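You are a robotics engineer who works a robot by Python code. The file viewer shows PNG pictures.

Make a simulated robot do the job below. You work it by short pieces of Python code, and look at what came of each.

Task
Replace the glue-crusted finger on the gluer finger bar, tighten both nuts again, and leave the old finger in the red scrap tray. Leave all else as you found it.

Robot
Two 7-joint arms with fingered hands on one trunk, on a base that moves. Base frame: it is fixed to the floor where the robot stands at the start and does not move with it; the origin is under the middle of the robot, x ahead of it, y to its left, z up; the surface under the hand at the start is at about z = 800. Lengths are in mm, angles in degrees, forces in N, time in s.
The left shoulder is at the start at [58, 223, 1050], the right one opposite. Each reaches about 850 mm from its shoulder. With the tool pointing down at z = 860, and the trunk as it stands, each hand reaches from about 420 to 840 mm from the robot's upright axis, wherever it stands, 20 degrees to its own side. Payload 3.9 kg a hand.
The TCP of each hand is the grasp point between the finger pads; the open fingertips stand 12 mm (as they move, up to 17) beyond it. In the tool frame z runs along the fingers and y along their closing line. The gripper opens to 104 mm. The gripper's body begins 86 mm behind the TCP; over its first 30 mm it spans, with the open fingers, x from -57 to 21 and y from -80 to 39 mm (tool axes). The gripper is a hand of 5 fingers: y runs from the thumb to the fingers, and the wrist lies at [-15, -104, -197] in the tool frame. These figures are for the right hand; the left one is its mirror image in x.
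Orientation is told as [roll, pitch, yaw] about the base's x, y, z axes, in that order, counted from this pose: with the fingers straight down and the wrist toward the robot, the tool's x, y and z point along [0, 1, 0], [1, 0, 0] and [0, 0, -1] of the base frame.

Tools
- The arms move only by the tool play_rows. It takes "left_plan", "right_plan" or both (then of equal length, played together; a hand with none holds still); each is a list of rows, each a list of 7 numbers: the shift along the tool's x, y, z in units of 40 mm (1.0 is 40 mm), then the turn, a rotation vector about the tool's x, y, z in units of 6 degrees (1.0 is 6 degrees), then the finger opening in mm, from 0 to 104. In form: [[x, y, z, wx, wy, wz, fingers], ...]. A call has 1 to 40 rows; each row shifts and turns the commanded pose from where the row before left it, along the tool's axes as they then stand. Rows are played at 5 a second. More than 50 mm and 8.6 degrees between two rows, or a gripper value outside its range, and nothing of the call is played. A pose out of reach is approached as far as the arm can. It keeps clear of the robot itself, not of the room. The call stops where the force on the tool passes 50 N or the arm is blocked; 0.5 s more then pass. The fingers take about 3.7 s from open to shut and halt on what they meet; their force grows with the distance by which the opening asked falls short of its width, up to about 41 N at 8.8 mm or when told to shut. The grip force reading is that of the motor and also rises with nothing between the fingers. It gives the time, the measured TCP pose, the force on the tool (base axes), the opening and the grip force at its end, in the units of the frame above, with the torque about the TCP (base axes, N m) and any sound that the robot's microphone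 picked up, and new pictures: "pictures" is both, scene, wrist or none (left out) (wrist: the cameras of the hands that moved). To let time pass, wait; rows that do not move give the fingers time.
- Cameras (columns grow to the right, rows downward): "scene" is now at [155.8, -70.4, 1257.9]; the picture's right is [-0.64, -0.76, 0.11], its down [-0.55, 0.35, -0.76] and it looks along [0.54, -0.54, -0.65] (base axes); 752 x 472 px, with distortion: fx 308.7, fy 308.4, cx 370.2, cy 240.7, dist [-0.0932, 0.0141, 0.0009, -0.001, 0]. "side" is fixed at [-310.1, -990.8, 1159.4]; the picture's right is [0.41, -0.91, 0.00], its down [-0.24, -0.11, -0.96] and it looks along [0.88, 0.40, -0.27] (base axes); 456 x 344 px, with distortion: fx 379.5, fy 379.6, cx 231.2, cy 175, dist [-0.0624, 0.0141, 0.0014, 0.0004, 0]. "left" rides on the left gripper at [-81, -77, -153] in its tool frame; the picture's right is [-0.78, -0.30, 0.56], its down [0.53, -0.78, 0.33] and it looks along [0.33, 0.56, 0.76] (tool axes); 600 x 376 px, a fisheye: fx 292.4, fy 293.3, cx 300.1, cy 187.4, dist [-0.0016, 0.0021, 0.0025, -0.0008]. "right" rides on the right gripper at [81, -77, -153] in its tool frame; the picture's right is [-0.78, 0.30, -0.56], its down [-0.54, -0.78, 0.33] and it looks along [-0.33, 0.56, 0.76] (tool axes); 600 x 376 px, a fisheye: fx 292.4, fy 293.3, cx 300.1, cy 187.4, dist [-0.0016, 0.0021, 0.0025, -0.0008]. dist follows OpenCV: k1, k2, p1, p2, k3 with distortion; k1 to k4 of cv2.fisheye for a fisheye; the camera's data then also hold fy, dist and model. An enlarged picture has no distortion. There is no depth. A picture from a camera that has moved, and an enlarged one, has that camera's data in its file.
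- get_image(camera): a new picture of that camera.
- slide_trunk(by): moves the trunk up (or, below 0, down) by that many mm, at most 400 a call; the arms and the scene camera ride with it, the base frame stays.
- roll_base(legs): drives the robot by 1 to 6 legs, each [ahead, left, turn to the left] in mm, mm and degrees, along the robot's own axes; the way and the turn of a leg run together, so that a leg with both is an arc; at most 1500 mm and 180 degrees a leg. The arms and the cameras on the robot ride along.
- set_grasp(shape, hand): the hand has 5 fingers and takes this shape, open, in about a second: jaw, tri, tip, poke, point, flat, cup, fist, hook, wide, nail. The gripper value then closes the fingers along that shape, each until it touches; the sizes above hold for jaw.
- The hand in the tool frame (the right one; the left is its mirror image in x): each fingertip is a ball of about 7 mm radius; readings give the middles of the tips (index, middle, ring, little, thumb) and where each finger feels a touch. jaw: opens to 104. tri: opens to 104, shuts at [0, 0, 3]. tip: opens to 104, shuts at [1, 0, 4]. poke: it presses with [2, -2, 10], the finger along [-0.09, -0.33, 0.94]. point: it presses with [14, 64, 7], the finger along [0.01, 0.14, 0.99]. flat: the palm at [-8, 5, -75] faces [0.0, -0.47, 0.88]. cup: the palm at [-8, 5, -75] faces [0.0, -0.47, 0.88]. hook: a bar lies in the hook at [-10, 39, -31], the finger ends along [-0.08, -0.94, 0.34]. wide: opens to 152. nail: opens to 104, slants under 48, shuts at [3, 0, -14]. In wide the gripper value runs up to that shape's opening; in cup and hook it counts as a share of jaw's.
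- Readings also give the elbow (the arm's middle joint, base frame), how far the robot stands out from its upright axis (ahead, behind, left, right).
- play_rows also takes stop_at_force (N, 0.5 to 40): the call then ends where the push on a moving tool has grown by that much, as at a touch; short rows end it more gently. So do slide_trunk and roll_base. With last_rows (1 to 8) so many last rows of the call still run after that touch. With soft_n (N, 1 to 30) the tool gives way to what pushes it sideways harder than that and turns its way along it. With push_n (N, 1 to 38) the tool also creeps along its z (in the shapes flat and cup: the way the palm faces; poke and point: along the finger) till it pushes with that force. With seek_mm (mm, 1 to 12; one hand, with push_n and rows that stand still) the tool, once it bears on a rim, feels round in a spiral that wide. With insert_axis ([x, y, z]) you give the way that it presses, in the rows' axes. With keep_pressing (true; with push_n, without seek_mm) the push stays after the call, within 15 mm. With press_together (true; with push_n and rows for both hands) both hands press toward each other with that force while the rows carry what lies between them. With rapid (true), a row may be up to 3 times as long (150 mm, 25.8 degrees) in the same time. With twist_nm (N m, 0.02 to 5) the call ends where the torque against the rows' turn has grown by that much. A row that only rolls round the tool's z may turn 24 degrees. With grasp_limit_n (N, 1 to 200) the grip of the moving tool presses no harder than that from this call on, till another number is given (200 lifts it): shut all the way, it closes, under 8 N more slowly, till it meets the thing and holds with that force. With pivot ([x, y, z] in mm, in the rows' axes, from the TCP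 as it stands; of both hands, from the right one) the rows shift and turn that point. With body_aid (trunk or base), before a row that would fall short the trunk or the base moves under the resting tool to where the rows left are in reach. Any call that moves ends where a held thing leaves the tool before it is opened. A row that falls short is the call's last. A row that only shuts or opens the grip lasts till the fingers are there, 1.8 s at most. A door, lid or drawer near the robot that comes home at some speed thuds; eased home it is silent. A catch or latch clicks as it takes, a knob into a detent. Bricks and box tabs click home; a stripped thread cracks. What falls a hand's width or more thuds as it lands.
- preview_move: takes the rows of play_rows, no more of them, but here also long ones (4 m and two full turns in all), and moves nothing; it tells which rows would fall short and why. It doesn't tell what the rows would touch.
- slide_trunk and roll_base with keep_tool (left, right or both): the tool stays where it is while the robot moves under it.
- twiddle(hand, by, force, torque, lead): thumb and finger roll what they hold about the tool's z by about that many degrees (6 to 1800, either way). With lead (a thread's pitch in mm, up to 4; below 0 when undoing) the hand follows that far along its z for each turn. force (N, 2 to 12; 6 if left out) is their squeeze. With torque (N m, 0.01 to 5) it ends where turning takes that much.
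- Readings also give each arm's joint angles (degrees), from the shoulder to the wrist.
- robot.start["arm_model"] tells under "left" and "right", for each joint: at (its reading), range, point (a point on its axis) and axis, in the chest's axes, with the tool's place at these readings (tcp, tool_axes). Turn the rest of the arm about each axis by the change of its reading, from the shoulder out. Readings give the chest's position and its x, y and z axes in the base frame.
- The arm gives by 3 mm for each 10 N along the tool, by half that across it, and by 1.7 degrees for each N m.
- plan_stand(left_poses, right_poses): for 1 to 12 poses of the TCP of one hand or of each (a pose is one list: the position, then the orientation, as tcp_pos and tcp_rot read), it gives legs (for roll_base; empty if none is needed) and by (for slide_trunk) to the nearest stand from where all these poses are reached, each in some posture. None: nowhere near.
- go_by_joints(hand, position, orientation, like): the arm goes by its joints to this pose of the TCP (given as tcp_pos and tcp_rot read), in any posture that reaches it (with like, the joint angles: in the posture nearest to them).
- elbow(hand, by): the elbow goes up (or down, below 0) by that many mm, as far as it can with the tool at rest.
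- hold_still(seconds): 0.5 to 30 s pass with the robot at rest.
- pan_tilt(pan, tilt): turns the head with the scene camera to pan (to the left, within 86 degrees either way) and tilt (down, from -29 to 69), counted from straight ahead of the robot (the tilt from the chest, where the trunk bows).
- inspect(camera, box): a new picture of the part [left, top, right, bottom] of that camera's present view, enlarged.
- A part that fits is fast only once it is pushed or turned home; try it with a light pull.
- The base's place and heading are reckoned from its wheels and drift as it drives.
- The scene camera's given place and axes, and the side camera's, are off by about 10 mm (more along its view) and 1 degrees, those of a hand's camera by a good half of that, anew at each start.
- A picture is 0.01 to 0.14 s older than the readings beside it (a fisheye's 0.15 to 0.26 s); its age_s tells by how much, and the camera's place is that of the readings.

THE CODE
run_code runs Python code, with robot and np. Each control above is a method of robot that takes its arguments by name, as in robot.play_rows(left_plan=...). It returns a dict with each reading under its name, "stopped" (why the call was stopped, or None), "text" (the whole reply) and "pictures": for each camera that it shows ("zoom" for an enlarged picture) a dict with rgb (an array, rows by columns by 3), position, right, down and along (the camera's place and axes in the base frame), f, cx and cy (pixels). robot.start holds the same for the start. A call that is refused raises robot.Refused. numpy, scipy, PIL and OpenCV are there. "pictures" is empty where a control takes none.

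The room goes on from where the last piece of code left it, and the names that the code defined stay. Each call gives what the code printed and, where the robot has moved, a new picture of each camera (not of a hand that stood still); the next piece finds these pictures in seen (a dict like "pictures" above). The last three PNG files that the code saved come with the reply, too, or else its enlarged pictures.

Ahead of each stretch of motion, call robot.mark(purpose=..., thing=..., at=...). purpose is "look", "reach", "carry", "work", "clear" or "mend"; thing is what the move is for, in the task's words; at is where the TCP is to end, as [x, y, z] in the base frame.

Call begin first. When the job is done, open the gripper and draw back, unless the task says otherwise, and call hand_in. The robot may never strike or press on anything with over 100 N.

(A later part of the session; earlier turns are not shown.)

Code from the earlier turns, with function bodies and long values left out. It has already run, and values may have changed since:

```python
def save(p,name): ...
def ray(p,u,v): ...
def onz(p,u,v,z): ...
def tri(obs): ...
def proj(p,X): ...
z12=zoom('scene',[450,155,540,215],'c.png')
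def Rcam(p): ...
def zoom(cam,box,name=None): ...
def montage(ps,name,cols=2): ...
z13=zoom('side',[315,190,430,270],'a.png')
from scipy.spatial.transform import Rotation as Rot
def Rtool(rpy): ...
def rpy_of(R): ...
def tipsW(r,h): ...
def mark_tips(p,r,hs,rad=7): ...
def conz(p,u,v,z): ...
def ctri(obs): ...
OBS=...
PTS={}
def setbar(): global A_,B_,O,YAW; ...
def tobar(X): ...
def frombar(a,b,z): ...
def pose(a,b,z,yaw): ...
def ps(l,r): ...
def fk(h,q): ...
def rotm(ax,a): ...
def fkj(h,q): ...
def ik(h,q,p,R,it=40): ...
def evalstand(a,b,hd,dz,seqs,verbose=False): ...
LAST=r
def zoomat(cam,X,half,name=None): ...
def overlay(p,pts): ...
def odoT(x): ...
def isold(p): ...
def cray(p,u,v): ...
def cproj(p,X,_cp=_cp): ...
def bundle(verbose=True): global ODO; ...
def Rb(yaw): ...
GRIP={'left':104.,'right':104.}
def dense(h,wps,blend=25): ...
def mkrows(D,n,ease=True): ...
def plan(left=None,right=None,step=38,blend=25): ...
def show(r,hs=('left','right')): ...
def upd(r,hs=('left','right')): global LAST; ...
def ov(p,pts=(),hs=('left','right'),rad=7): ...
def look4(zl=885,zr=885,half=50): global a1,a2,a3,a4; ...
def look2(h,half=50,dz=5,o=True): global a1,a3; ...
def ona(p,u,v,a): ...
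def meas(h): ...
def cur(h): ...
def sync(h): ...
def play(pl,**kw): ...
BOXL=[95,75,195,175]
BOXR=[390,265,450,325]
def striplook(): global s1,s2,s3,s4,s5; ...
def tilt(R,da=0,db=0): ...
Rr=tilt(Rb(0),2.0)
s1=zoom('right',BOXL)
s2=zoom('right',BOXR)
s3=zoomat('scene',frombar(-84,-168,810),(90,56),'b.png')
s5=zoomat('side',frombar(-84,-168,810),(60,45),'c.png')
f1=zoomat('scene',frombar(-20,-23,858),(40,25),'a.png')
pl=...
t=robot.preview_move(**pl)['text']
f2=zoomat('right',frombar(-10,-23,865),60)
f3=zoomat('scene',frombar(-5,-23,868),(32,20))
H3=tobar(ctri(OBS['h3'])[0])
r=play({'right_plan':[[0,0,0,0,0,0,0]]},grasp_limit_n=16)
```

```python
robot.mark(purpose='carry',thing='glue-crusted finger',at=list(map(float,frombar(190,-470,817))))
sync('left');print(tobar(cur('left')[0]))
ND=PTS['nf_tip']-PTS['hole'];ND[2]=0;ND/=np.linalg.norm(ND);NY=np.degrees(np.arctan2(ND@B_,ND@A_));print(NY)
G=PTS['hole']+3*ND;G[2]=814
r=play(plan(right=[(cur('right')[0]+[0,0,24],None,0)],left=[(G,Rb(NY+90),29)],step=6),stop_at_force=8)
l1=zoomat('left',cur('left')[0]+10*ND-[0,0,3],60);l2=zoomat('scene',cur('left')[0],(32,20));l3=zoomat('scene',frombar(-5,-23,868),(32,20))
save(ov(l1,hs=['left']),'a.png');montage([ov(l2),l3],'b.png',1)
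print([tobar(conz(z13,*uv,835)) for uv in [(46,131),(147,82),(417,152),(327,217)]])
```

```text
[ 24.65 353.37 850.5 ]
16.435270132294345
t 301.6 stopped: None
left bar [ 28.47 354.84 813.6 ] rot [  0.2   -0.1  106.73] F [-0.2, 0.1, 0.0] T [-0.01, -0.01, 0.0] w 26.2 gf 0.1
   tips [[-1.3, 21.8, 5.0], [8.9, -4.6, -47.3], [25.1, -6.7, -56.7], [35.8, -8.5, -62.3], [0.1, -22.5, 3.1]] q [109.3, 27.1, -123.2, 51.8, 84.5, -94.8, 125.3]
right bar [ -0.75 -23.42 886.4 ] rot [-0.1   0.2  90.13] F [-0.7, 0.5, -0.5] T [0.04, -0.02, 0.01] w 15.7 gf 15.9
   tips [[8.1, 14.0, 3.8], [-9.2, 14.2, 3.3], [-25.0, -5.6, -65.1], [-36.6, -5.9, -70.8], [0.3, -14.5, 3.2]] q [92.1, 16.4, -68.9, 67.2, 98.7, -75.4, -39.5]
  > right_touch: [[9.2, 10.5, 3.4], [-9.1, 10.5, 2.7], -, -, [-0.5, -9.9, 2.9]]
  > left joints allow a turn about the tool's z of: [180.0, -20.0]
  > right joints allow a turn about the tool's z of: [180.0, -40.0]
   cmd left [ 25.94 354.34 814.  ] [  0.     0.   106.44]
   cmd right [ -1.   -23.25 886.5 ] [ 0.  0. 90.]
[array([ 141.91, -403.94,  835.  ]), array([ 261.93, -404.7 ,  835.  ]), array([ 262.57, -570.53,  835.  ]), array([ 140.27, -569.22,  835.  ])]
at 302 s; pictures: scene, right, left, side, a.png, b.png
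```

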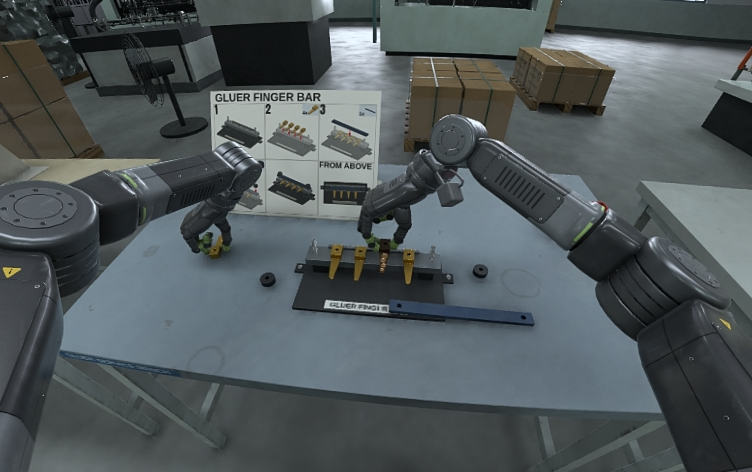

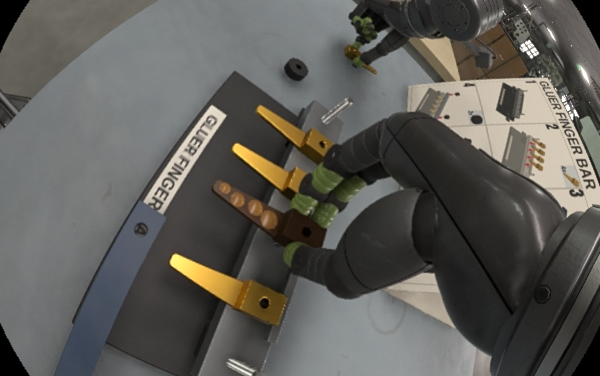

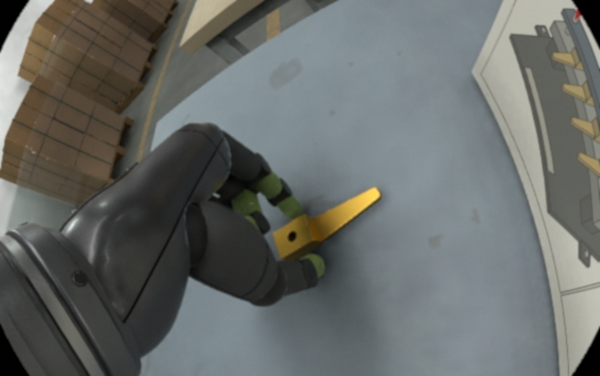

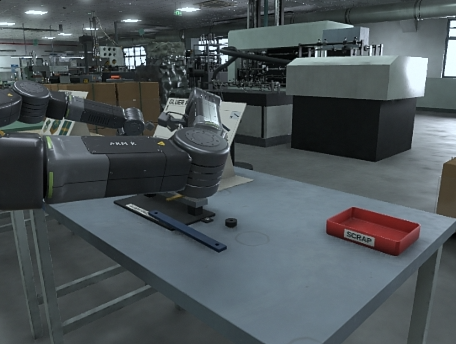

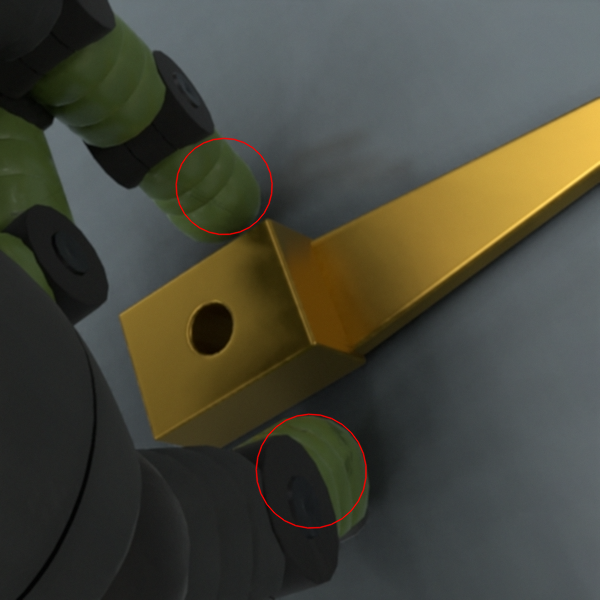

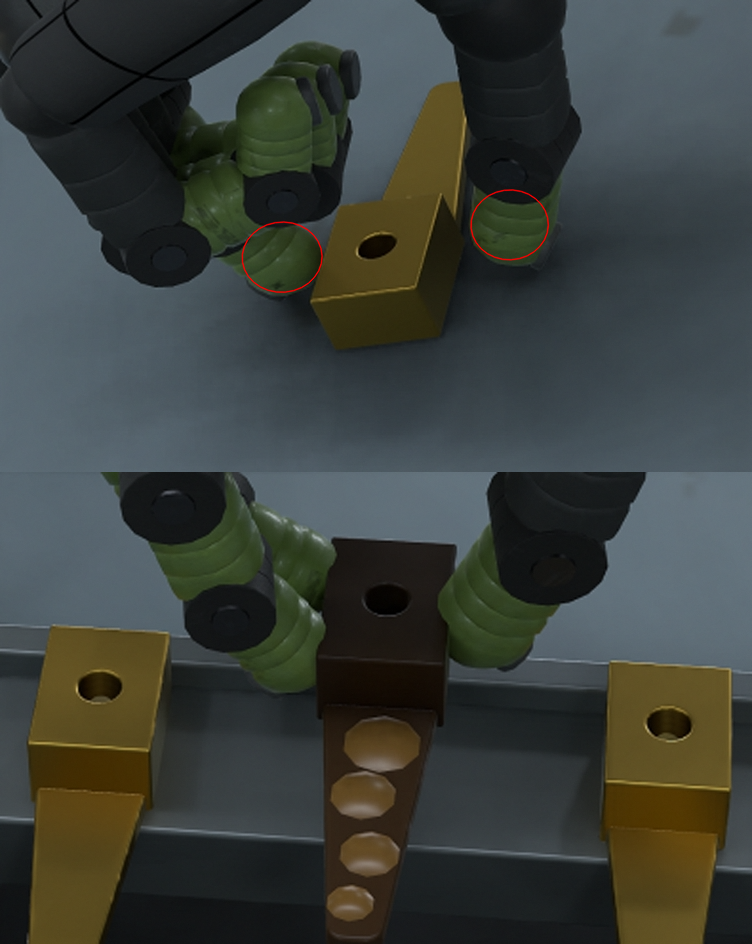

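```python
robot.mark(purpose='reach',thing='new finger',at=list(map(float,cur('left')[0])))
r=play({'left_plan':[[0,0,0,0,0,0,0]]},grasp_limit_n=16)
BOXF=[262,165,392,295]
l1=zoom('left',BOXF,'a.png');LREF=l1
def ikat(h,p,R,q=None):
    cp=np.array(LAST['chest position']);cr=np.array(LAST['chest axes']).T
    q,err,mg,el=ik(h,LAST[h+'_joint angles'] if q is None else q,cr.T@(p-cp),cr.T@R);return q.round(0),round(err,1),round(mg),tobar(cp+cr@el).round(0)
for a,b,yw,tl in [(198,-485,0,0),(198,-480,-15,0),(200,-485,0,-6),(195,-480,-20,0)]:
    R=tilt(Rb(yw),0,tl);print(a,b,yw,tl,ikat('right',frombar(a,b,817),R))
    pl=plan(right=[(frombar(20,-60,925),Rb(80),0),(frombar(a-10,b+30,890),R,0),(frombar(a,b,870),R,0),(frombar(a,b,815),R,0)])
    print(len(pl['right_plan']),robot.preview_move(**pl)['text'][:300])
print(tobar(ctri([(z12,413,125),(z13,417,152)])[0]),[tobar(conz(z12,*uv,835)) for uv in [(283,297),(603,264),(420,125)]])
```

```text
t 302.9 stopped: None
left bar [ 27.82 355.13 813.  ] rot [  0.2   -0.1  106.73] F [0.7, -0.4, 0.4] T [-0.02, 0.01, 0.0] w 11.9 gf 15.6
   tips [[-14.0, 10.3, 4.1], [8.5, -4.0, -52.0], [24.7, -7.1, -60.9], [36.6, -8.1, -67.4], [4.5, -14.3, 2.3]] q [109.4, 27.2, -123.2, 52.2, 84.5, -94.9, 125.4]
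  > left_mean force: [-0.05, 0.06, 0.05]
  > left_touch: [[-10.3, 7.1, 3.7], -, -, -, [1.0, -9.8, 2.4]]
  > right_mean force: [0.02, -0.21, -1.0]
  > right_touch: [[8.3, 10.0, 3.7], [-8.8, 9.9, 2.1], -, -, [0.3, -10.2, 2.9]]
  > left joints allow a turn about the tool's z of: [180.0, -20.0]
   cmd left [ 25.94 354.34 814.  ] [  0.     0.   106.44]
198 -485 0 0 (array([ 92.,  33., -73.,  22.,  82., -52., -11.]), np.float64(17.5), 20, array([-217., -429., 1020.]))
17 right hand would fall short: row 15 (row 15: the arm is stretched; short by 31.0 mm and 0.0 degrees; the last pose is in reach with the trunk moved by -50.0 mm; with body_aid the robot looks for a place from which the rows are in reach)
right fingertips at the last pose, as now bent (base frame): [[
198 -480 -15 0 (array([ 94.,  25., -70.,  12.,  69., -52.,   5.]), np.float64(0.0), 10, array([-199., -390., 1029.]))
18 right hand would fall short: row 18 (row 18: the arm is stretched; short by 6.0 mm and 0.0 degrees; the last pose is in reach with the trunk moved by -150.0 mm; with body_aid the robot looks for a place from which the rows are in reach)
right fingertips at the last pose, as now bent (base frame): [[
200 -485 0 -6 (array([ 90.,  34., -66.,  23.,  78., -47., -12.]), np.float64(0.0), 21, array([-220., -434., 1011.]))
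17 every row is in reach
right fingertips at the last pose, as now bent (base frame): [[556.0, -958.0, 813.0], [550.0, -974.0, 814.0], [520.0, -980.0, 879.0], [514.0, -990.0, 885.0], [526.0, -955.0, 811.0]]
195 -480 -20 0 (array([ 93.,  29., -72.,  21.,  64., -54.,  18.]), np.float64(0.0), 19, array([-207., -409., 1023.]))
19 every row is in reach
right fingertips at the last pose, as now bent (base frame): [[553.0, -957.0, 811.0], [542.0, -970.0, 812.0], [517.0, -970.0, 880.0], [508.0, -978.0, 886.0], [526.0, -944.0, 812.0]]
[ 268.77 -568.56  832.22] [array([ 139.02, -403.85,  835.  ]), array([ 139.45, -566.72,  835.  ]), array([ 262.86, -566.59,  835.  ])]
at 303 s; pictures: scene, left, side, a.png
```

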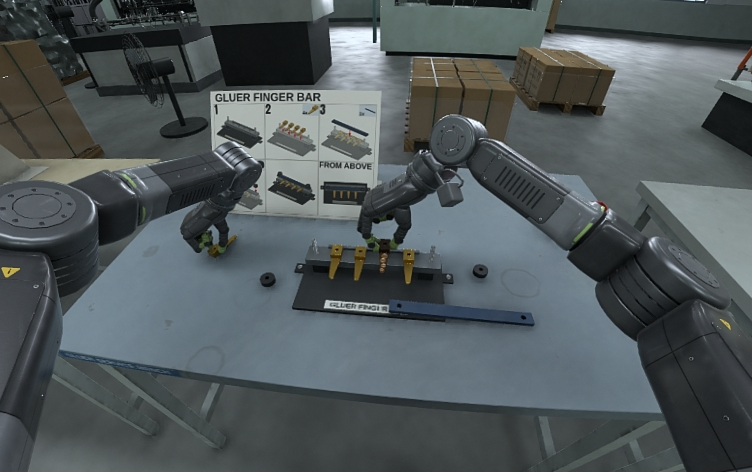

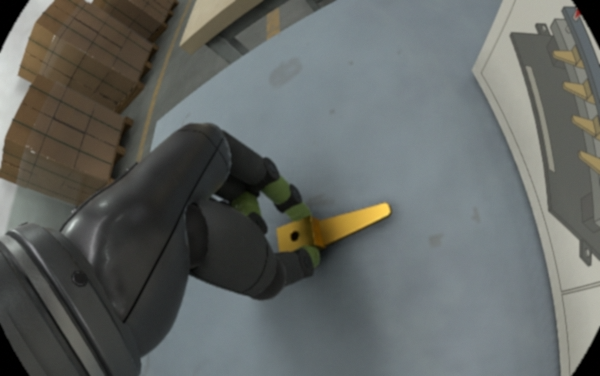

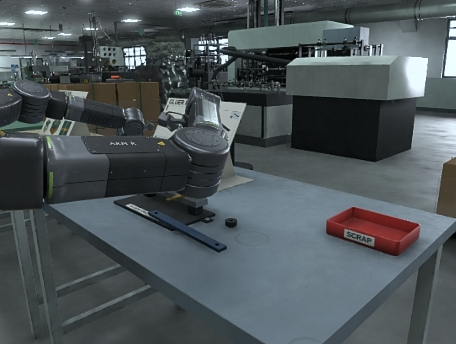

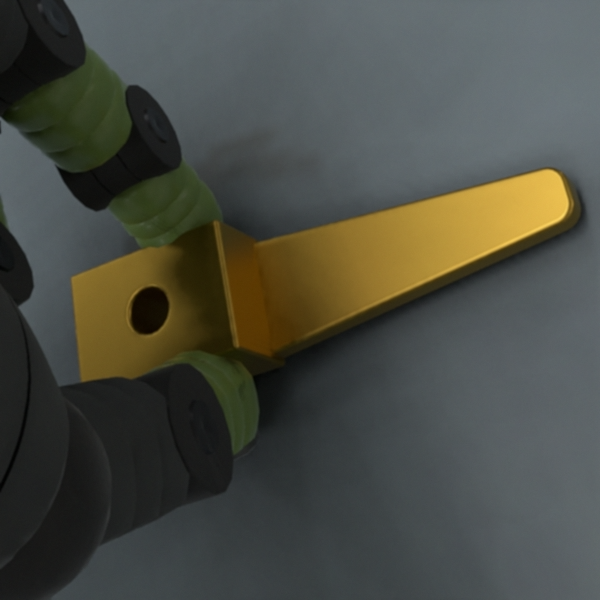

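```python
robot.mark(purpose='mend',thing='new finger',at=list(map(float,cur('left')[0]+[0,0,22])))
sync('left')
r=play({'left_plan':[[0,0,0,0,0,0,40]]})
robot.mark(purpose='carry',thing='glue-crusted finger',at=list(map(float,frombar(198,-482,817))))
RT=tilt(Rb(-12),0,-4)
pl=plan(right=[(frombar(20,-60,925),Rb(80),0),(frombar(188,-452,890),RT,0),(frombar(198,-482,868),RT,0)],left=[(cur('left')[0]+[0,0,22],None,90)])
t=robot.preview_move(**pl)['text'];print(t);assert 'every row' in t
r=play(pl)
robot.mark(purpose='mend',thing='new finger',at=list(map(float,cur('left')[0]-[0,0,22])))
r=upd(robot.set_grasp(shape='tri',hand='left'),['left']);GRIP['left']=104
l1=zoomat('left',cur('left')[0]+18*ND-[0,0,25],62,'a.png');l2=zoomat('scene',frombar(40,355,810),(25,16));l3=zoomat('scene',frombar(0,-23,856),(25,16))
montage([l2,l3],'b.png',1)
l4=zoomat('side',frombar(200,-485,835),(60,45),'c.png')
```

```text
t 304.5 stopped: None
left bar [ 27.88 355.26 813.  ] rot [  0.2   -0.1  106.73] F [0.0, 0.5, 1.0] T [0.05, 0.03, -0.01] w 39.7 gf 0.2
   tips [[-0.5, 26.8, 5.1], [8.8, -3.6, -47.6], [23.2, -7.2, -56.2], [37.2, -8.4, -62.5], [-0.2, -27.1, 2.1]] q [109.4, 27.2, -123.2, 52.2, 84.5, -94.9, 125.4]
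  > left_mean force: [0.01, -0.29, -0.16]
  > right_mean force: [-0.05, -0.12, -0.79]
  > right_touch: [[7.2, 10.7, 4.0], [-8.7, 10.7, 2.6], -, -, [0.1, -9.8, 3.0]]
  > left joints allow a turn about the tool's z of: [180.0, -20.0]
   cmd left [ 27.82 355.13 813.  ] [  0.2   -0.1  106.73]
every row is in reach
left fingertips at the last pose, as now bent (base frame): [[681.0, -89.0, 832.0], [668.0, -119.0, 884.0], [653.0, -121.0, 892.0], [640.0, -121.0, 898.0], [675.0, -143.0, 833.0]]
right fingertips at the last pose, as now bent (base frame): [[555.0, -958.0, 865.0], [547.0, -973.0, 865.0], [517.0, -974.0, 932.0], [509.0, -983.0, 938.0], [527.0, -949.0, 864.0]]
t 309.2 stopped: None
left bar [ 26.15 353.63 836.5 ] rot [  0.2   -0.2  106.73] F [0.1, -0.5, 1.0] T [0.03, 0.02, 0.01] w 90.5 gf 0.1
   tips [[0.0, 51.7, 3.5], [8.8, -3.6, -47.6], [23.2, -7.2, -56.2], [37.2, -8.4, -62.5], [0.3, -52.7, 3.7]] q [111.7, 27.8, -122.5, 52.9, 84.5, -96.9, 124.4]
right bar [ 200.34 -480.24  868.3 ] rot [  0.7   -3.9  -11.57] F [-0.2, -0.4, 0.5] T [0.02, 0.02, -0.04] w 15.5 gf 16.0
   tips [[8.1, 14.0, 3.8], [-10.1, 14.1, 3.4], [-25.0, -5.6, -65.1], [-36.6, -5.9, -70.8], [0.3, -14.5, 3.2]] q [96.1, 35.4, -73.1, 31.6, 68.6, -54.7, 12.1]
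  > right_touch: [[7.6, 10.9, 3.4], [-9.2, 9.8, 2.5], -, -, [0.9, -9.6, 3.1]]
  > left joints allow a turn about the tool's z of: [180.0, -20.0]
  > right joints allow a turn about the tool's z of: [40.0, -10.0]
   cmd left [ 27.82 355.13 835.  ] [  0.2   -0.1  106.73]
   cmd right [ 198. -482.  868.] [  0.83  -3.91 -12.03]
t 310.1 stopped: None
left bar [ 26.19 353.53 836.4 ] rot [  0.2   -0.2  106.73] F [-0.3, 0.1, 0.0] T [0.02, -0.01, 0.03] w 94.9 gf 0.0
   tips [[-8.0, 59.1, 2.4], [9.6, 56.3, 3.7], [23.2, -7.2, -56.2], [37.2, -8.4, -62.5], [0.0, -58.4, 1.9]] q [111.7, 27.8, -122.5, 52.9, 84.5, -96.9, 124.4]
  > right_touch: [[7.9, 9.8, 4.0], [-9.1, 10.0, 2.7], -, -, [0.0, -9.7, 2.9]]
at 311 s; pictures: scene, right, left, side, a.png, b.png, c.png
```

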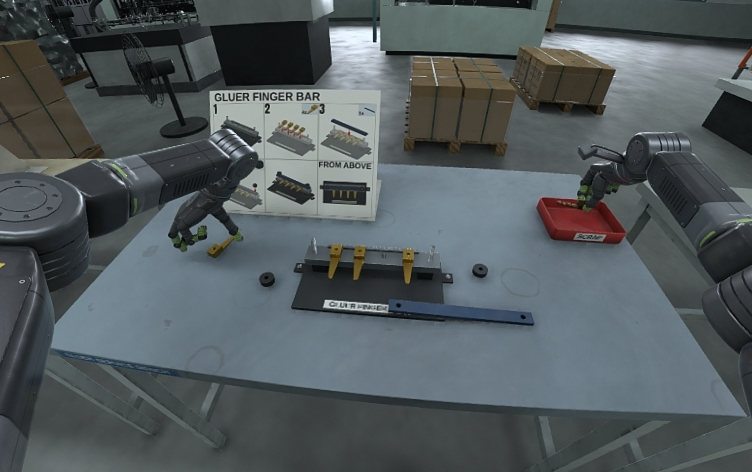

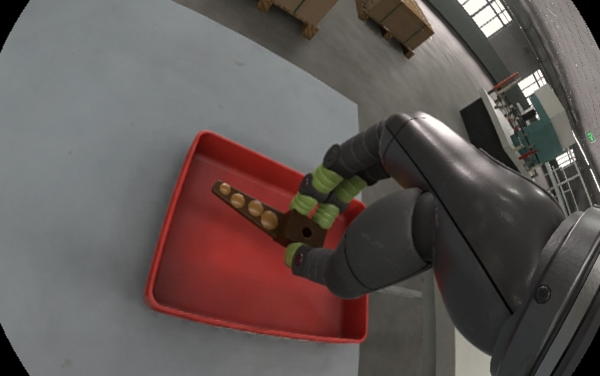

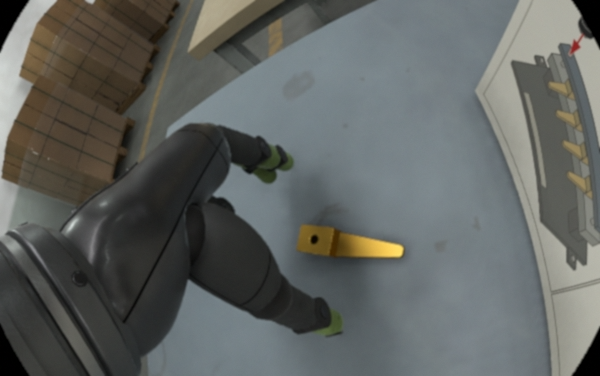

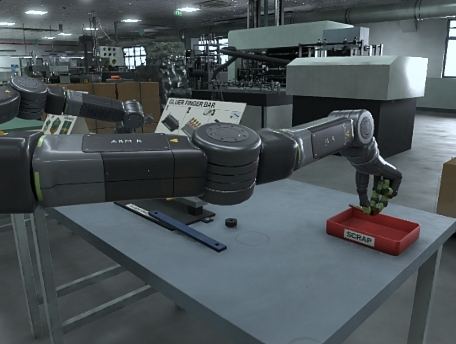

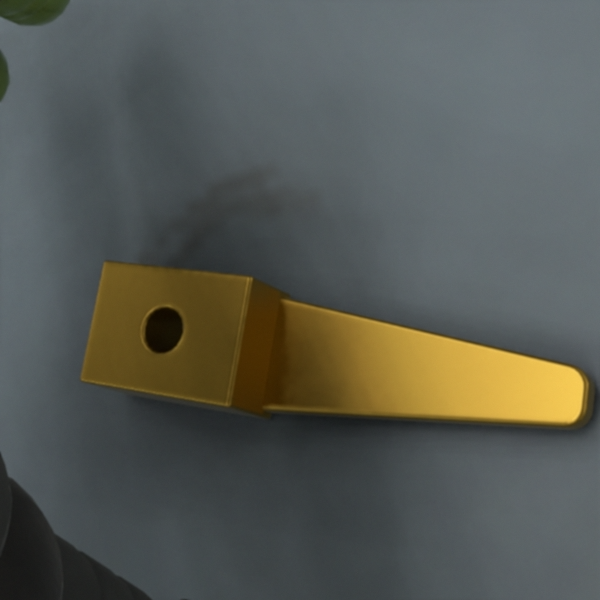

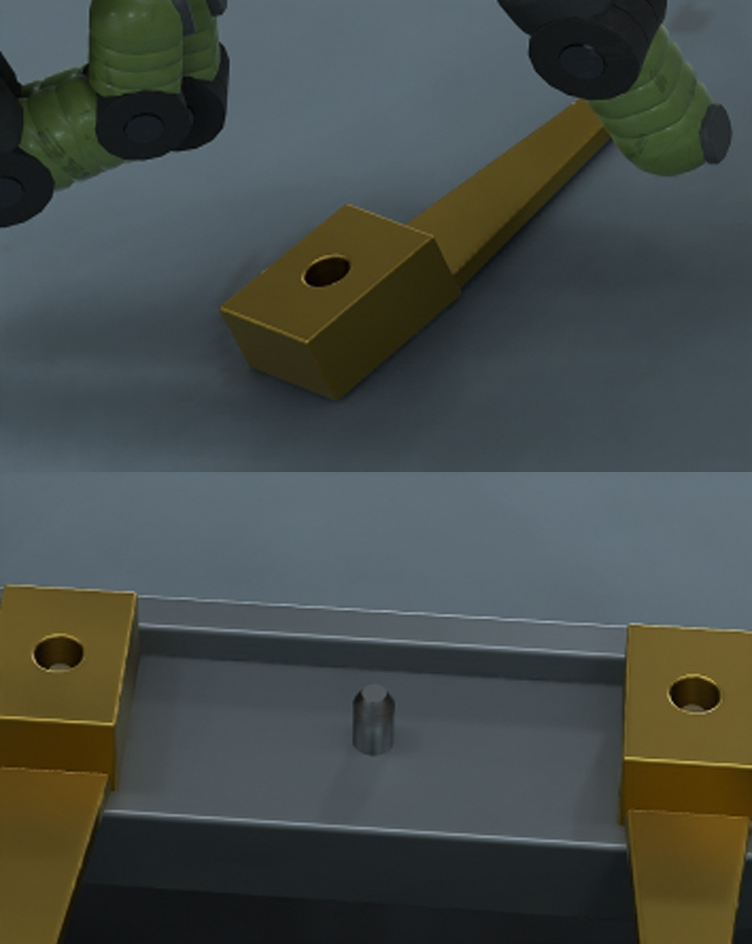

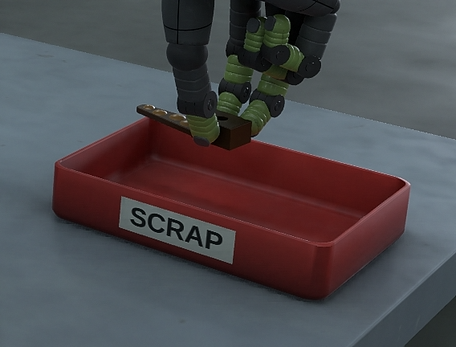

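```python
N={}
N['hole']=ctri([(l1,162,329),(l2,326,271)]);N['c1']=ctri([(l1,81,379),(l2,307,342)]);N['c2']=ctri([(l1,230,405),(l2,433,237)]);N['c3']=ctri([(l1,251,278),(l2,349,205)]);N['c4']=ctri([(l1,105,262),(l2,221,310)])
for k in N: print(k,tobar(N[k][0]),N[k][1])
tp=conz(l1,584,396,804.3);print('tip',tobar(tp))
ND=tp-N['hole'][0];ND[2]=0;ND/=np.linalg.norm(ND);NY=np.degrees(np.arctan2(ND@B_,ND@A_));print(NY)
print('pin',ona(l3,374,220,-0.2),ona(l3,374,268,-0.2),[tobar(conz(l3,*uv,863.5)) for uv in [(59,181),(695,221)]])
OBS['pin']=[(l3,374,220)]
fr=robot.get_image(camera='right')['pictures']['right'];fr['cam']='right';fr['Rm']=Rcam(fr)
print('tray',[tobar(conz(fr,*uv,834)) for uv in [(200,130),(146,303),(367,342)]])
G=N['hole'][0]+0.5*ND;G[2]=813.8
pl=plan(left=[(G+[0,0,8],Rb(NY+90),50),(G,Rb(NY+90),32)],right=[(frombar(198,-483,824),RT,0)],step=13,blend=5)
print(len(pl['left_plan']));t=robot.preview_move(**pl)['text'];print(t);assert 'every row' in t
r=play(pl)
robot.mark(purpose='carry',thing='glue-crusted finger',at=list(map(float,frombar(198,-483,817))))
r=play(plan(right=[(cur('right')[0]-[0,0,12],None,0)],step=1.5),stop_at_force=2.5)
l1=zoom('left',BOXF,'a.png');l2=zoomat('scene',cur('left')[0],(25,16),'b.png');l4=zoomat('side',frombar(200,-485,835),(60,45),'c.png');show(LAST,['left'])
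```

```text
hole [ 26.19 355.65 814.14] [0.7, 0.7]
c1 [ 10.25 350.88 813.88] [0.8, 0.8]
c2 [ 36.2  342.11 813.52] [0.7, 0.7]
c3 [ 42.34 360.13 813.66] [0.9, 0.9]
c4 [ 16.34 369.08 813.62] [0.8, 0.8]
tip [ 84.2  336.58 804.3 ]
-18.20052898611294
pin [ -0.2  -23.09 859.96] [ -0.2  -23.25 850.02] [array([  0.03,  22.85, 863.5 ]), array([  0.31, -69.11, 863.5 ])]
tray [array([ 264.11, -401.74,  834.  ]), array([ 140.16, -401.58,  834.  ]), array([ 139.54, -569.85,  834.  ])]
16
every row is in reach
left fingertips at the last pose, as now bent (base frame): [[720.0, -76.0, 812.0], [707.0, -64.0, 811.0], [653.0, -105.0, 871.0], [642.0, -98.0, 877.0], [639.0, -161.0, 814.0]]
right fingertips at the last pose, as now bent (base frame): [[555.0, -959.0, 821.0], [545.0, -974.0, 822.0], [517.0, -974.0, 888.0], [509.0, -984.0, 894.0], [526.0, -950.0, 820.0]]
t 317.1 stopped: None
left bar [ 24.51 354.82 814.4 ] rot [-0.1   0.1  71.73] F [0.8, 0.9, 0.6] T [0.03, -0.01, 0.02] w 35.4 gf 4.2
   tips [[-8.4, 22.9, 3.6], [9.3, 23.9, 3.4], [25.2, -6.7, -54.7], [37.2, -8.4, -62.5], [0.2, -24.8, 2.4]] q [115.2, 40.0, -124.0, 76.0, 70.9, -78.8, 108.2]
right bar [ 200.85 -479.62  824.1 ] rot [  0.8   -3.9  -11.77] F [1.0, -0.4, -1.5] T [-0.01, 0.02, 0.01] w 15.3 gf 15.8
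   tips [[8.4, 14.3, 3.5], [-9.2, 14.2, 2.0], [-25.0, -5.6, -65.1], [-36.6, -5.9, -70.8], [0.4, -16.1, 2.9]] q [91.7, 34.0, -71.9, 28.9, 68.5, -50.1, 11.1]
  > right_touch: [[9.1, 9.3, 4.0], [-9.7, 10.9, 3.1], -, -, [-0.1, -11.4, 2.7]]
  > left joints allow a turn about the tool's z of: [150.0, -60.0]
  > right joints allow a turn about the tool's z of: [30.0, -10.0]
   cmd left [ 26.66 355.5  813.8 ] [ 0.   0.  71.8]
   cmd right [ 198. -483.  824.] [  0.83  -3.91 -12.03]
t 319.3 stopped: stopped in row 8 (right hand): the force on the tool changed by as much as was asked; the commanded pose now lies on the row's line, as far along as the tool got
right bar [ 199.97 -481.24  817.2 ] rot [  0.8   -3.9  -11.57] F [-0.3, -0.7, -0.2] T [0.01, 0.02, 0.03] w 15.4 gf 16.1
   tips [[8.4, 14.3, 3.5], [-9.2, 14.2, 2.0], [-25.0, -5.6, -65.1], [-36.6, -5.9, -70.8], [0.4, -16.1, 2.9]] q [91.0, 34.1, -71.7, 29.0, 68.3, -49.7, 11.2]
  > right_touch: [[9.4, 9.2, 3.1], [-9.5, 9.4, 3.1], -, -, [0.2, -9.9, 3.3]]
  > right joints allow a turn about the tool's z of: [30.0, -10.0]
  > stopped in row 8 (right hand): the force on the tool changed by as much as was asked; the commanded pose now lies on the row's line, as far along as the tool got
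t 319.3 stopped: stopped in row 8 (right hand): the force on the tool changed by as much as was asked; the commanded pose now lies on the row's line, as far along as the tool got
left bar [ 24.49 354.59 814.5 ] rot [-0.1   0.1  71.73] F [0.4, -0.4, 0.8] T [0.02, 0.02, 0.03] w 33.5 gf 0.0
   tips [[-8.4, 22.9, 3.6], [9.3, 22.4, 4.5], [25.2, -6.7, -54.7], [36.5, -7.2, -62.0], [-0.1, -23.5, 2.4]] q [115.2, 40.0, -124.0, 76.0, 70.9, -78.8, 108.2]
  > right_touch: [[9.4, 9.2, 3.1], [-9.5, 9.4, 3.1], -, -, [0.2, -9.9, 3.3]]
  > right joints allow a turn about the tool's z of: [30.0, -10.0]
  > stopped in row 8 (right hand): the force on the tool changed by as much as was asked; the commanded pose now lies on the row's line, as far along as the tool got
at 319 s; pictures: scene, right, left, side, a.png, b.png, c.png
```

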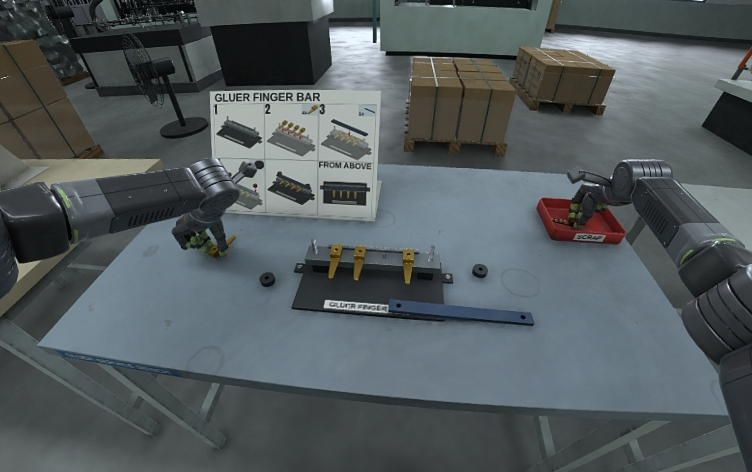

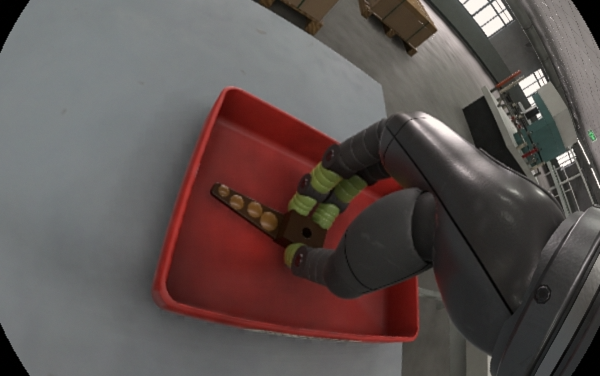

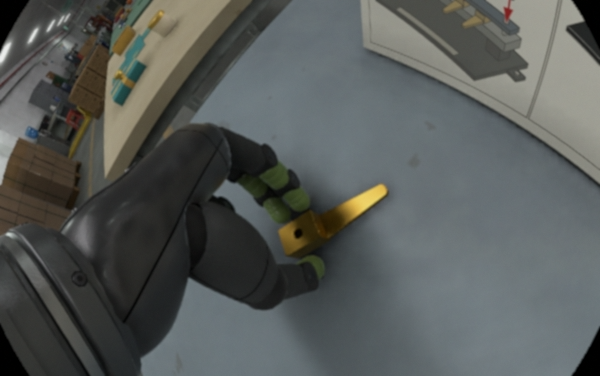

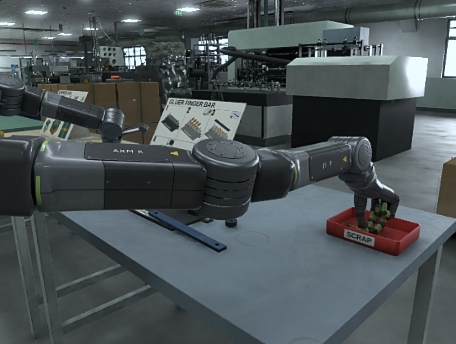

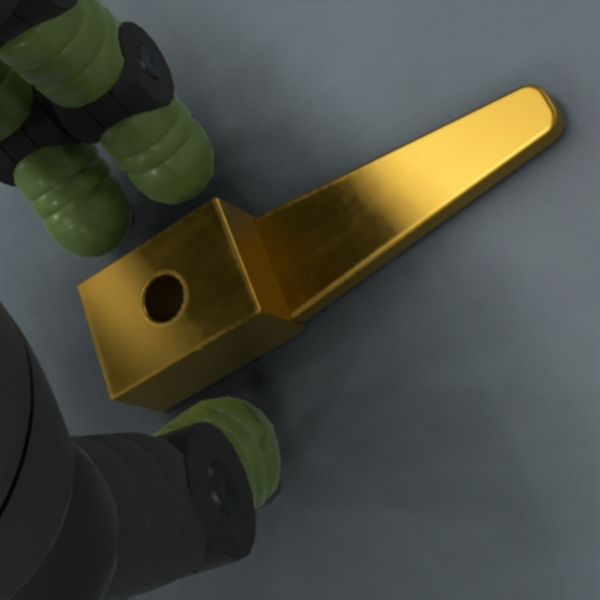

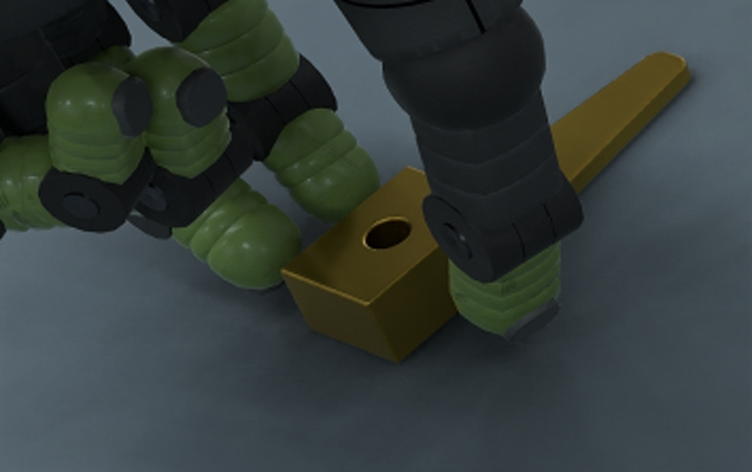

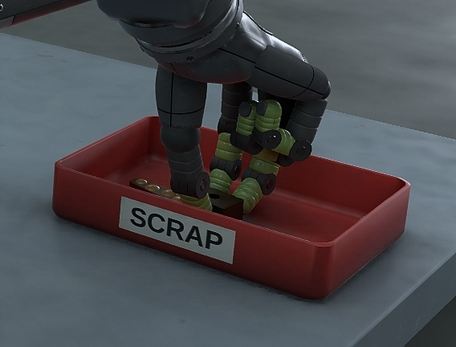

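```python
robot.mark(purpose='reach',thing='new finger',at=list(map(float,G)))
sync('left')
r=play({'left_plan':[[-1.2/40,0.5/40,0.7/40,0,0,0,26],[0,0,0,0,0,0,26],[0,0,0,0,0,0,0]],'right_plan':[[0,0,0,0,0,0,30]]*3},grasp_limit_n=14)
l1=zoom('left',BOXF,'a.png');l2=zoomat('scene',cur('left')[0]+15*ND,(25,16),'b.png');LREF=l1
```

```text
t 321.3 stopped: None
left bar [ 25.09 354.72 814.1 ] rot [-0.1   0.1  71.73] F [0.6, 0.3, 0.4] T [0.0, -0.03, -0.02] w 15.6 gf 14.3
   tips [[-8.7, 13.9, 4.1], [8.6, 13.8, 4.2], [24.6, -6.4, -61.5], [36.6, -6.1, -67.3], [-0.6, -16.8, 3.3]] q [115.1, 39.9, -124.0, 75.7, 70.9, -78.8, 108.1]
right bar [ 201.31 -481.37  817.  ] rot [  0.8   -3.9  -11.57] F [-0.5, -0.8, 0.3] T [-0.01, 0.04, 0.0] w 31.2 gf 0.1
   tips [[8.7, 20.4, 3.2], [-8.7, 22.3, 4.3], [-25.9, -6.6, -55.4], [-37.2, -8.1, -61.9], [-0.9, -24.0, 3.3]] q [91.1, 33.6, -71.5, 28.0, 68.5, -49.5, 10.5]
  > left_mean force: [-0.07, 0.06, 0.23]
  > left_touch: [[-8.9, 9.5, 3.7], [9.0, 8.5, 3.8], -, -, [0.4, -11.4, 3.4]]
  > right_mean force: [0.15, -0.14, 0.9]
  > right_touch: [-, -, -, -, [4.1, -28.4, 12.3]]
  > left joints allow a turn about the tool's z of: [140.0, -60.0]
  > right joints allow a turn about the tool's z of: [30.0, -10.0]
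   cmd left [ 25.79 354.69 813.8 ] [-0.1   0.1  71.73]
   cmd right [ 199.97 -481.24  817.2 ] [  0.8   -3.9  -11.57]
at 321 s; pictures: scene, right, left, side, a.png, b.png
```

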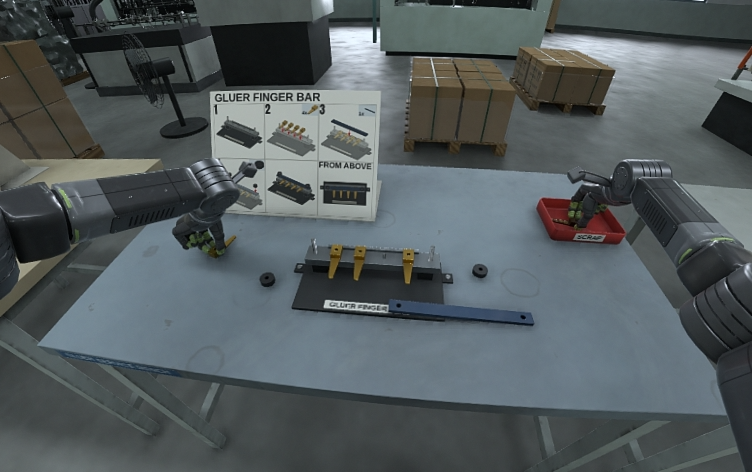

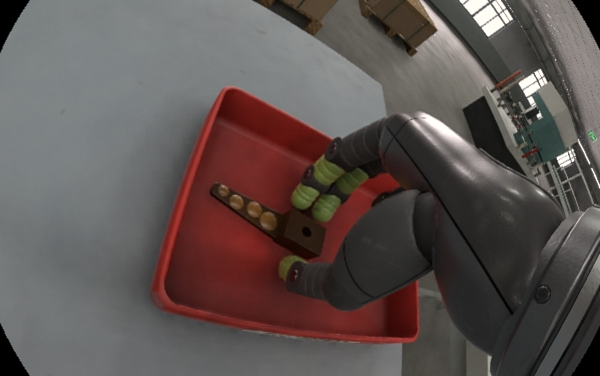

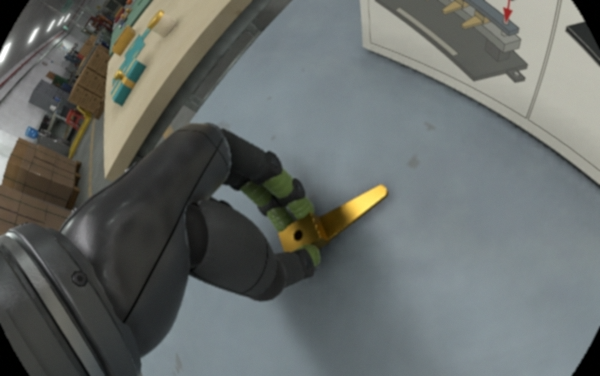

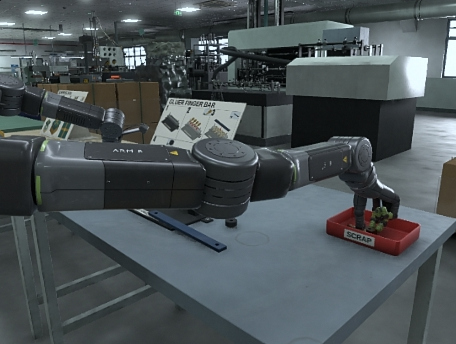

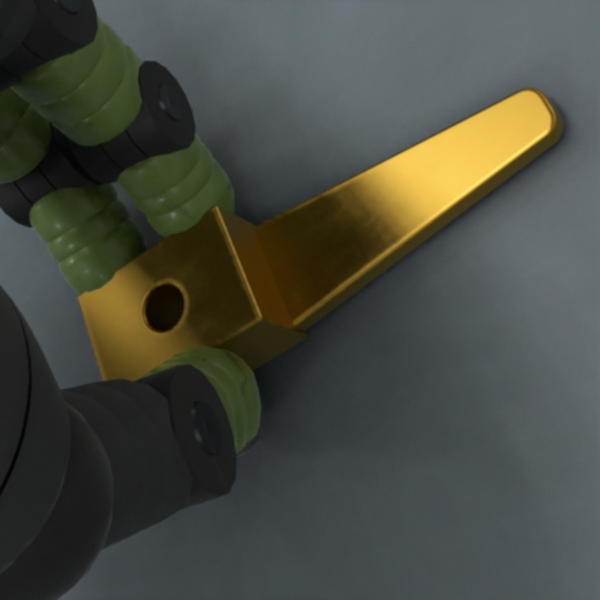

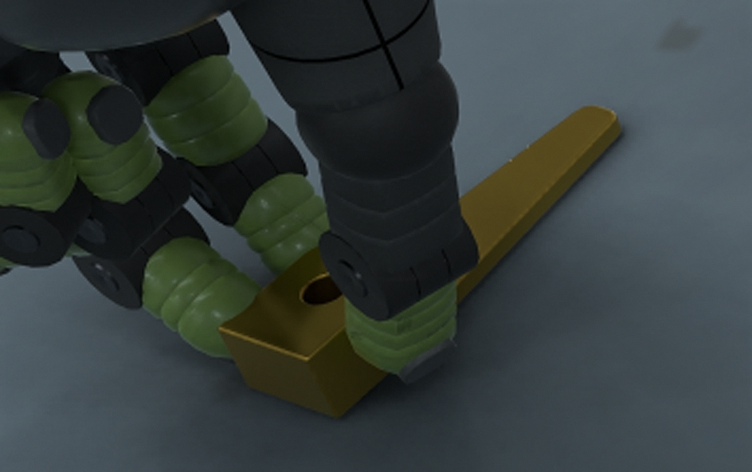

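```python
def totool(h,X): p,R=meas(h);return R.T@(X-p)
FH=totool('left',conz(l1,166,307,814.2));FT=totool('left',conz(l1,545,104,804.3));print(FH,FT,np.degrees(np.arctan2(*(FH-FT)[[1,0]])))
print(totool('left',conz(l1,80,297,814.2)),totool('left',conz(l1,217,208,814.2)),totool('left',conz(l1,260,319,814.2)))
robot.mark(purpose='carry',thing='new finger',at=list(map(float,frombar(0,-23.2,863.5))))
Rs=tilt(Rb(-0.3),2.3)
pl=plan(left=[(cur('left')[0]+[0,0,50],None,0),(frombar(10,250,925),Rb(20),0),(frombar(0,20,925),Rb(-80),0),(frombar(0,-24,915),Rb(-90),0),(frombar(0,-24,886),Rb(-90),0)],
 right=[(cur('right')[0]+[0,0,70],None,32),(frombar(-60,-200,900),Rs,38),(frombar(-86,-168,868),Rs,38)],step=32)
print(len(pl['left_plan']));t=robot.preview_move(**pl)['text'];print(t);assert 'every row' in t
r=play(pl)
def fingerlook():
    global l1,l2,l3
    l1=zoom('left',BOXF,'a.png');l2=zoomat('scene',frombar(-18,-23,864),(34,21),'b.png');l3=zoomat('right',frombar(-15,-23,862),45,'c.png')
fingerlook()
```

```text
[-0.6  -1.44 -0.1 ] [-61.55  -0.85   9.91] -0.5547573794878815
[12.98  7.93 -0.14] [-14.13   7.96  -0.09] [-13.94 -10.83  -0.06]
30
every row is in reach
left fingertips at the last pose, as now bent (base frame): [[503.0, -468.0, 882.0], [520.0, -475.0, 882.0], [543.0, -461.0, 947.0], [553.0, -465.0, 953.0], [523.0, -444.0, 883.0]]
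right fingertips at the last pose, as now bent (base frame): [[408.0, -561.0, 865.0], [403.0, -578.0, 864.0], [369.0, -585.0, 924.0], [363.0, -596.0, 929.0], [363.0, -553.0, 866.0]]
t 328.6 stopped: None
left bar [ -0.58 -23.57 886.9 ] rot [  0.2    0.1  -89.87] F [0.0, -0.5, -0.2] T [0.0, -0.03, -0.02] w 16.1 gf 13.9
   tips [[-7.8, 14.1, 2.5], [8.6, 13.8, 4.2], [25.4, -3.6, -65.9], [36.6, -7.1, -69.8], [-0.6, -16.8, 3.3]] q [103.6, 19.7, -90.5, 64.8, 121.5, -68.1, -53.1]
right bar [ -85.2  -166.37  869.5 ] rot [ 2.2  -0.2  -0.57] F [-0.1, 0.0, 0.7] T [0.02, 0.01, -0.01] w 37.6 gf 0.1
   tips [[8.0, 26.4, 4.1], [-9.4, 26.4, 4.3], [-25.9, -6.6, -55.4], [-37.2, -8.1, -61.9], [-0.8, -27.0, 2.7]] q [92.0, 43.2, -78.0, 123.7, 52.4, -91.4, 81.0]
  > left_touch: [[-7.9, 9.8, 2.8], [8.9, 9.0, 3.7], -, -, [0.4, -10.9, 3.1]]
  > left joints allow a turn about the tool's z of: [40.0, -200.0]
  > right joints allow a turn about the tool's z of: [100.0, -230.0]
   cmd left [ -0. -24. 886.] [  0.   0. -90.]
   cmd right [ -86. -168.  868.] [ 2.3   0.01 -0.3 ]
at 329 s; pictures: scene, right, left, side, a.png, b.png, c.png
```

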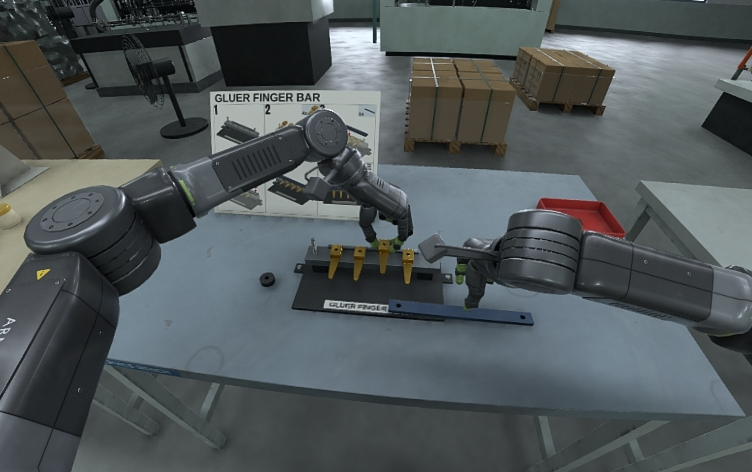

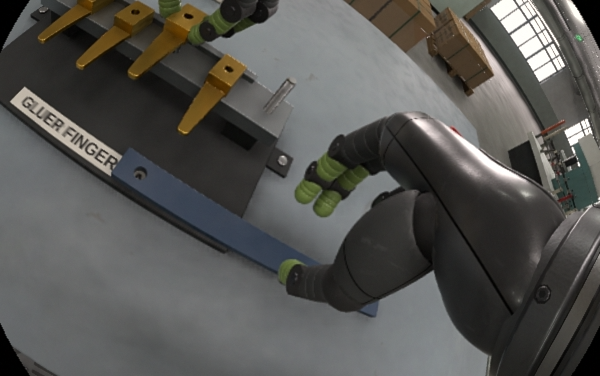

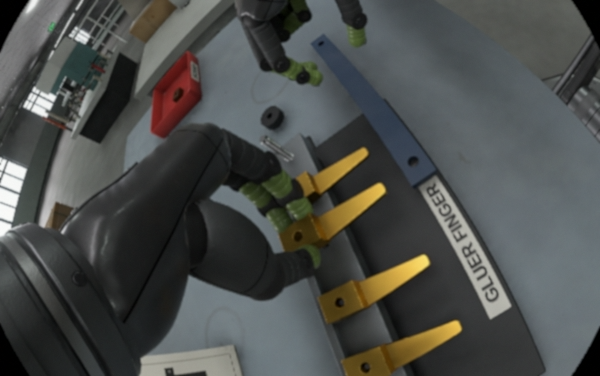

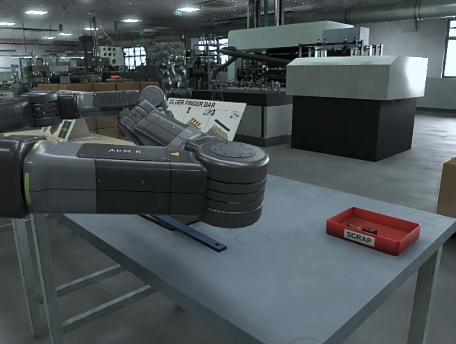

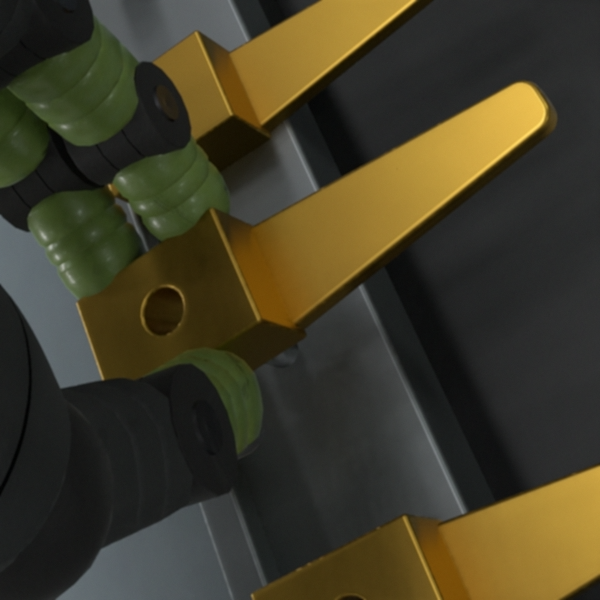

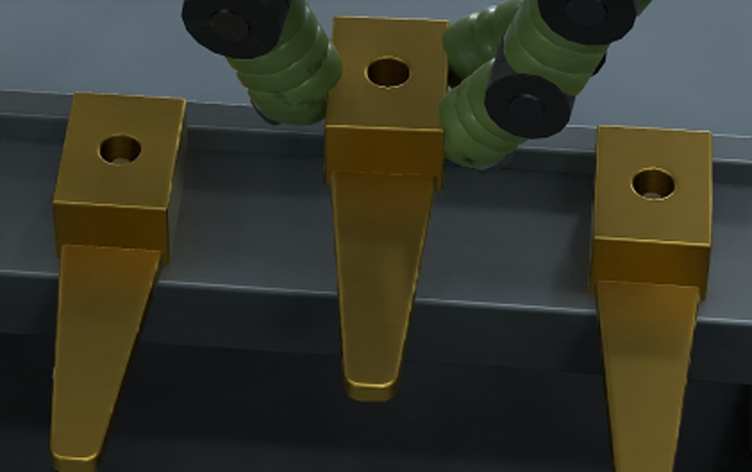

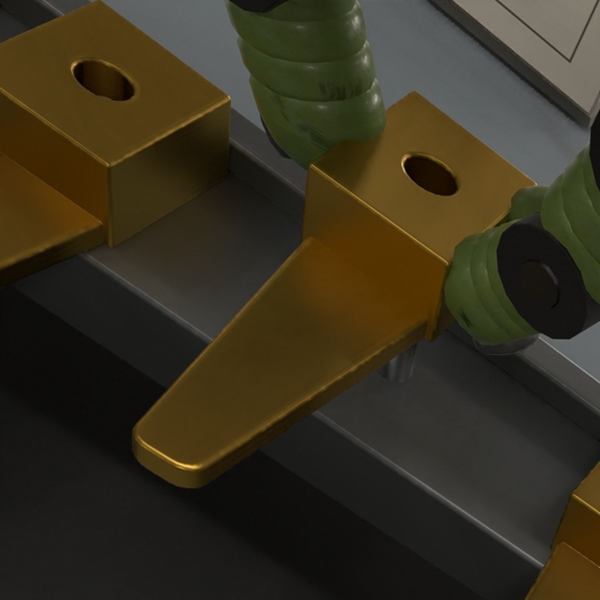

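```python
def T(*obs): X,e=ctri(obs);return tobar(X),e
print('hole',T((l1,163,310),(l2,387,72),(l3,430,174)))
print('tip',T((l1,537,98),(l2,370,385),(l3,162,460)))
print('FLc',T((l1,257,320),(l2,326,125),(l3,311,166)),'FRc',T((l1,213,209),(l2,443,129),(l3,447,263)))
print('BLc',T((l2,333,16),(l3,413,92)),'BRc',T((l2,448,21),(l1,78,303)))
print('h2',T((l2,120,149),(l3,102,79)),tobar(conz(l2,120,149,863.5)),tobar(conz(l2,653,184,863.5)))
print('f2 FR corner',T((l2,168,208),(l3,108,166),(l1,406,517)),'BR',T((l2,186,99),(l3,231,98),(l1,253,595)))
print('tip2',tobar(conz(l2,73,457,853.5)))
```

```text
hole (array([  0.1 , -23.35, 885.58]), [0.9, 0.4, 0.8])
tip (array([-61.01, -25.54, 875.67]), [0.6, 0.6, 0.5])
FLc (array([-13.34, -14.28, 885.3 ]), [0.9, 0.4, 0.8]) FRc (array([-13.26, -33.37, 885.76]), [0.5, 0.4, 0.7])
BLc (array([ 15.11, -12.4 , 883.29]), [0.5, 0.5]) BRc (array([ 13.99, -32.54, 885.89]), [0.4, 0.4])
h2 (array([ -0.02,  23.11, 863.04]), [0.3, 0.3]) [ -0.01  23.04 863.5 ] [ -0.08 -68.82 863.5 ]
f2 FR corner (array([-13.48,  13.03, 863.09]), [0.3, 0.5, 0.2]) BR (array([ 13.99,  13.06, 862.83]), [0.2, 0.5, 0.5])
tip2 [-61.25  22.98 853.5 ]
at 329 s; pictures: none, as the robot has not moved
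```

```python
r=play(plan(left=[(cur('left')[0]+0.3*B_-0.2*A_-[0,0,10.5],Rb(-92),0)],step=3.5))
fingerlook()
```

```text
t 329.7 stopped: None
left bar [ -0.02 -23.35 875.7 ] rot [  0.2    0.2  -91.77] F [0.7, 0.3, -0.1] T [-0.03, -0.01, 0.0] w 15.7 gf 13.9
   tips [[-7.8, 14.1, 2.5], [8.6, 13.8, 4.2], [25.4, -3.6, -65.9], [36.6, -7.1, -69.8], [-0.6, -16.8, 3.3]] q [102.3, 19.1, -90.2, 63.6, 121.4, -68.9, -55.7]
  > left_touch: [[-9.3, 8.3, 2.9], [9.1, 8.7, 3.4], -, -, [-0.4, -11.2, 2.9]]
  > left joints allow a turn about the tool's z of: [40.0, -200.0]
   cmd left [ -0.2 -23.7 875.5] [  0.   0. -92.]
at 330 s; pictures: scene, left, side, a.png, b.png, c.png
```

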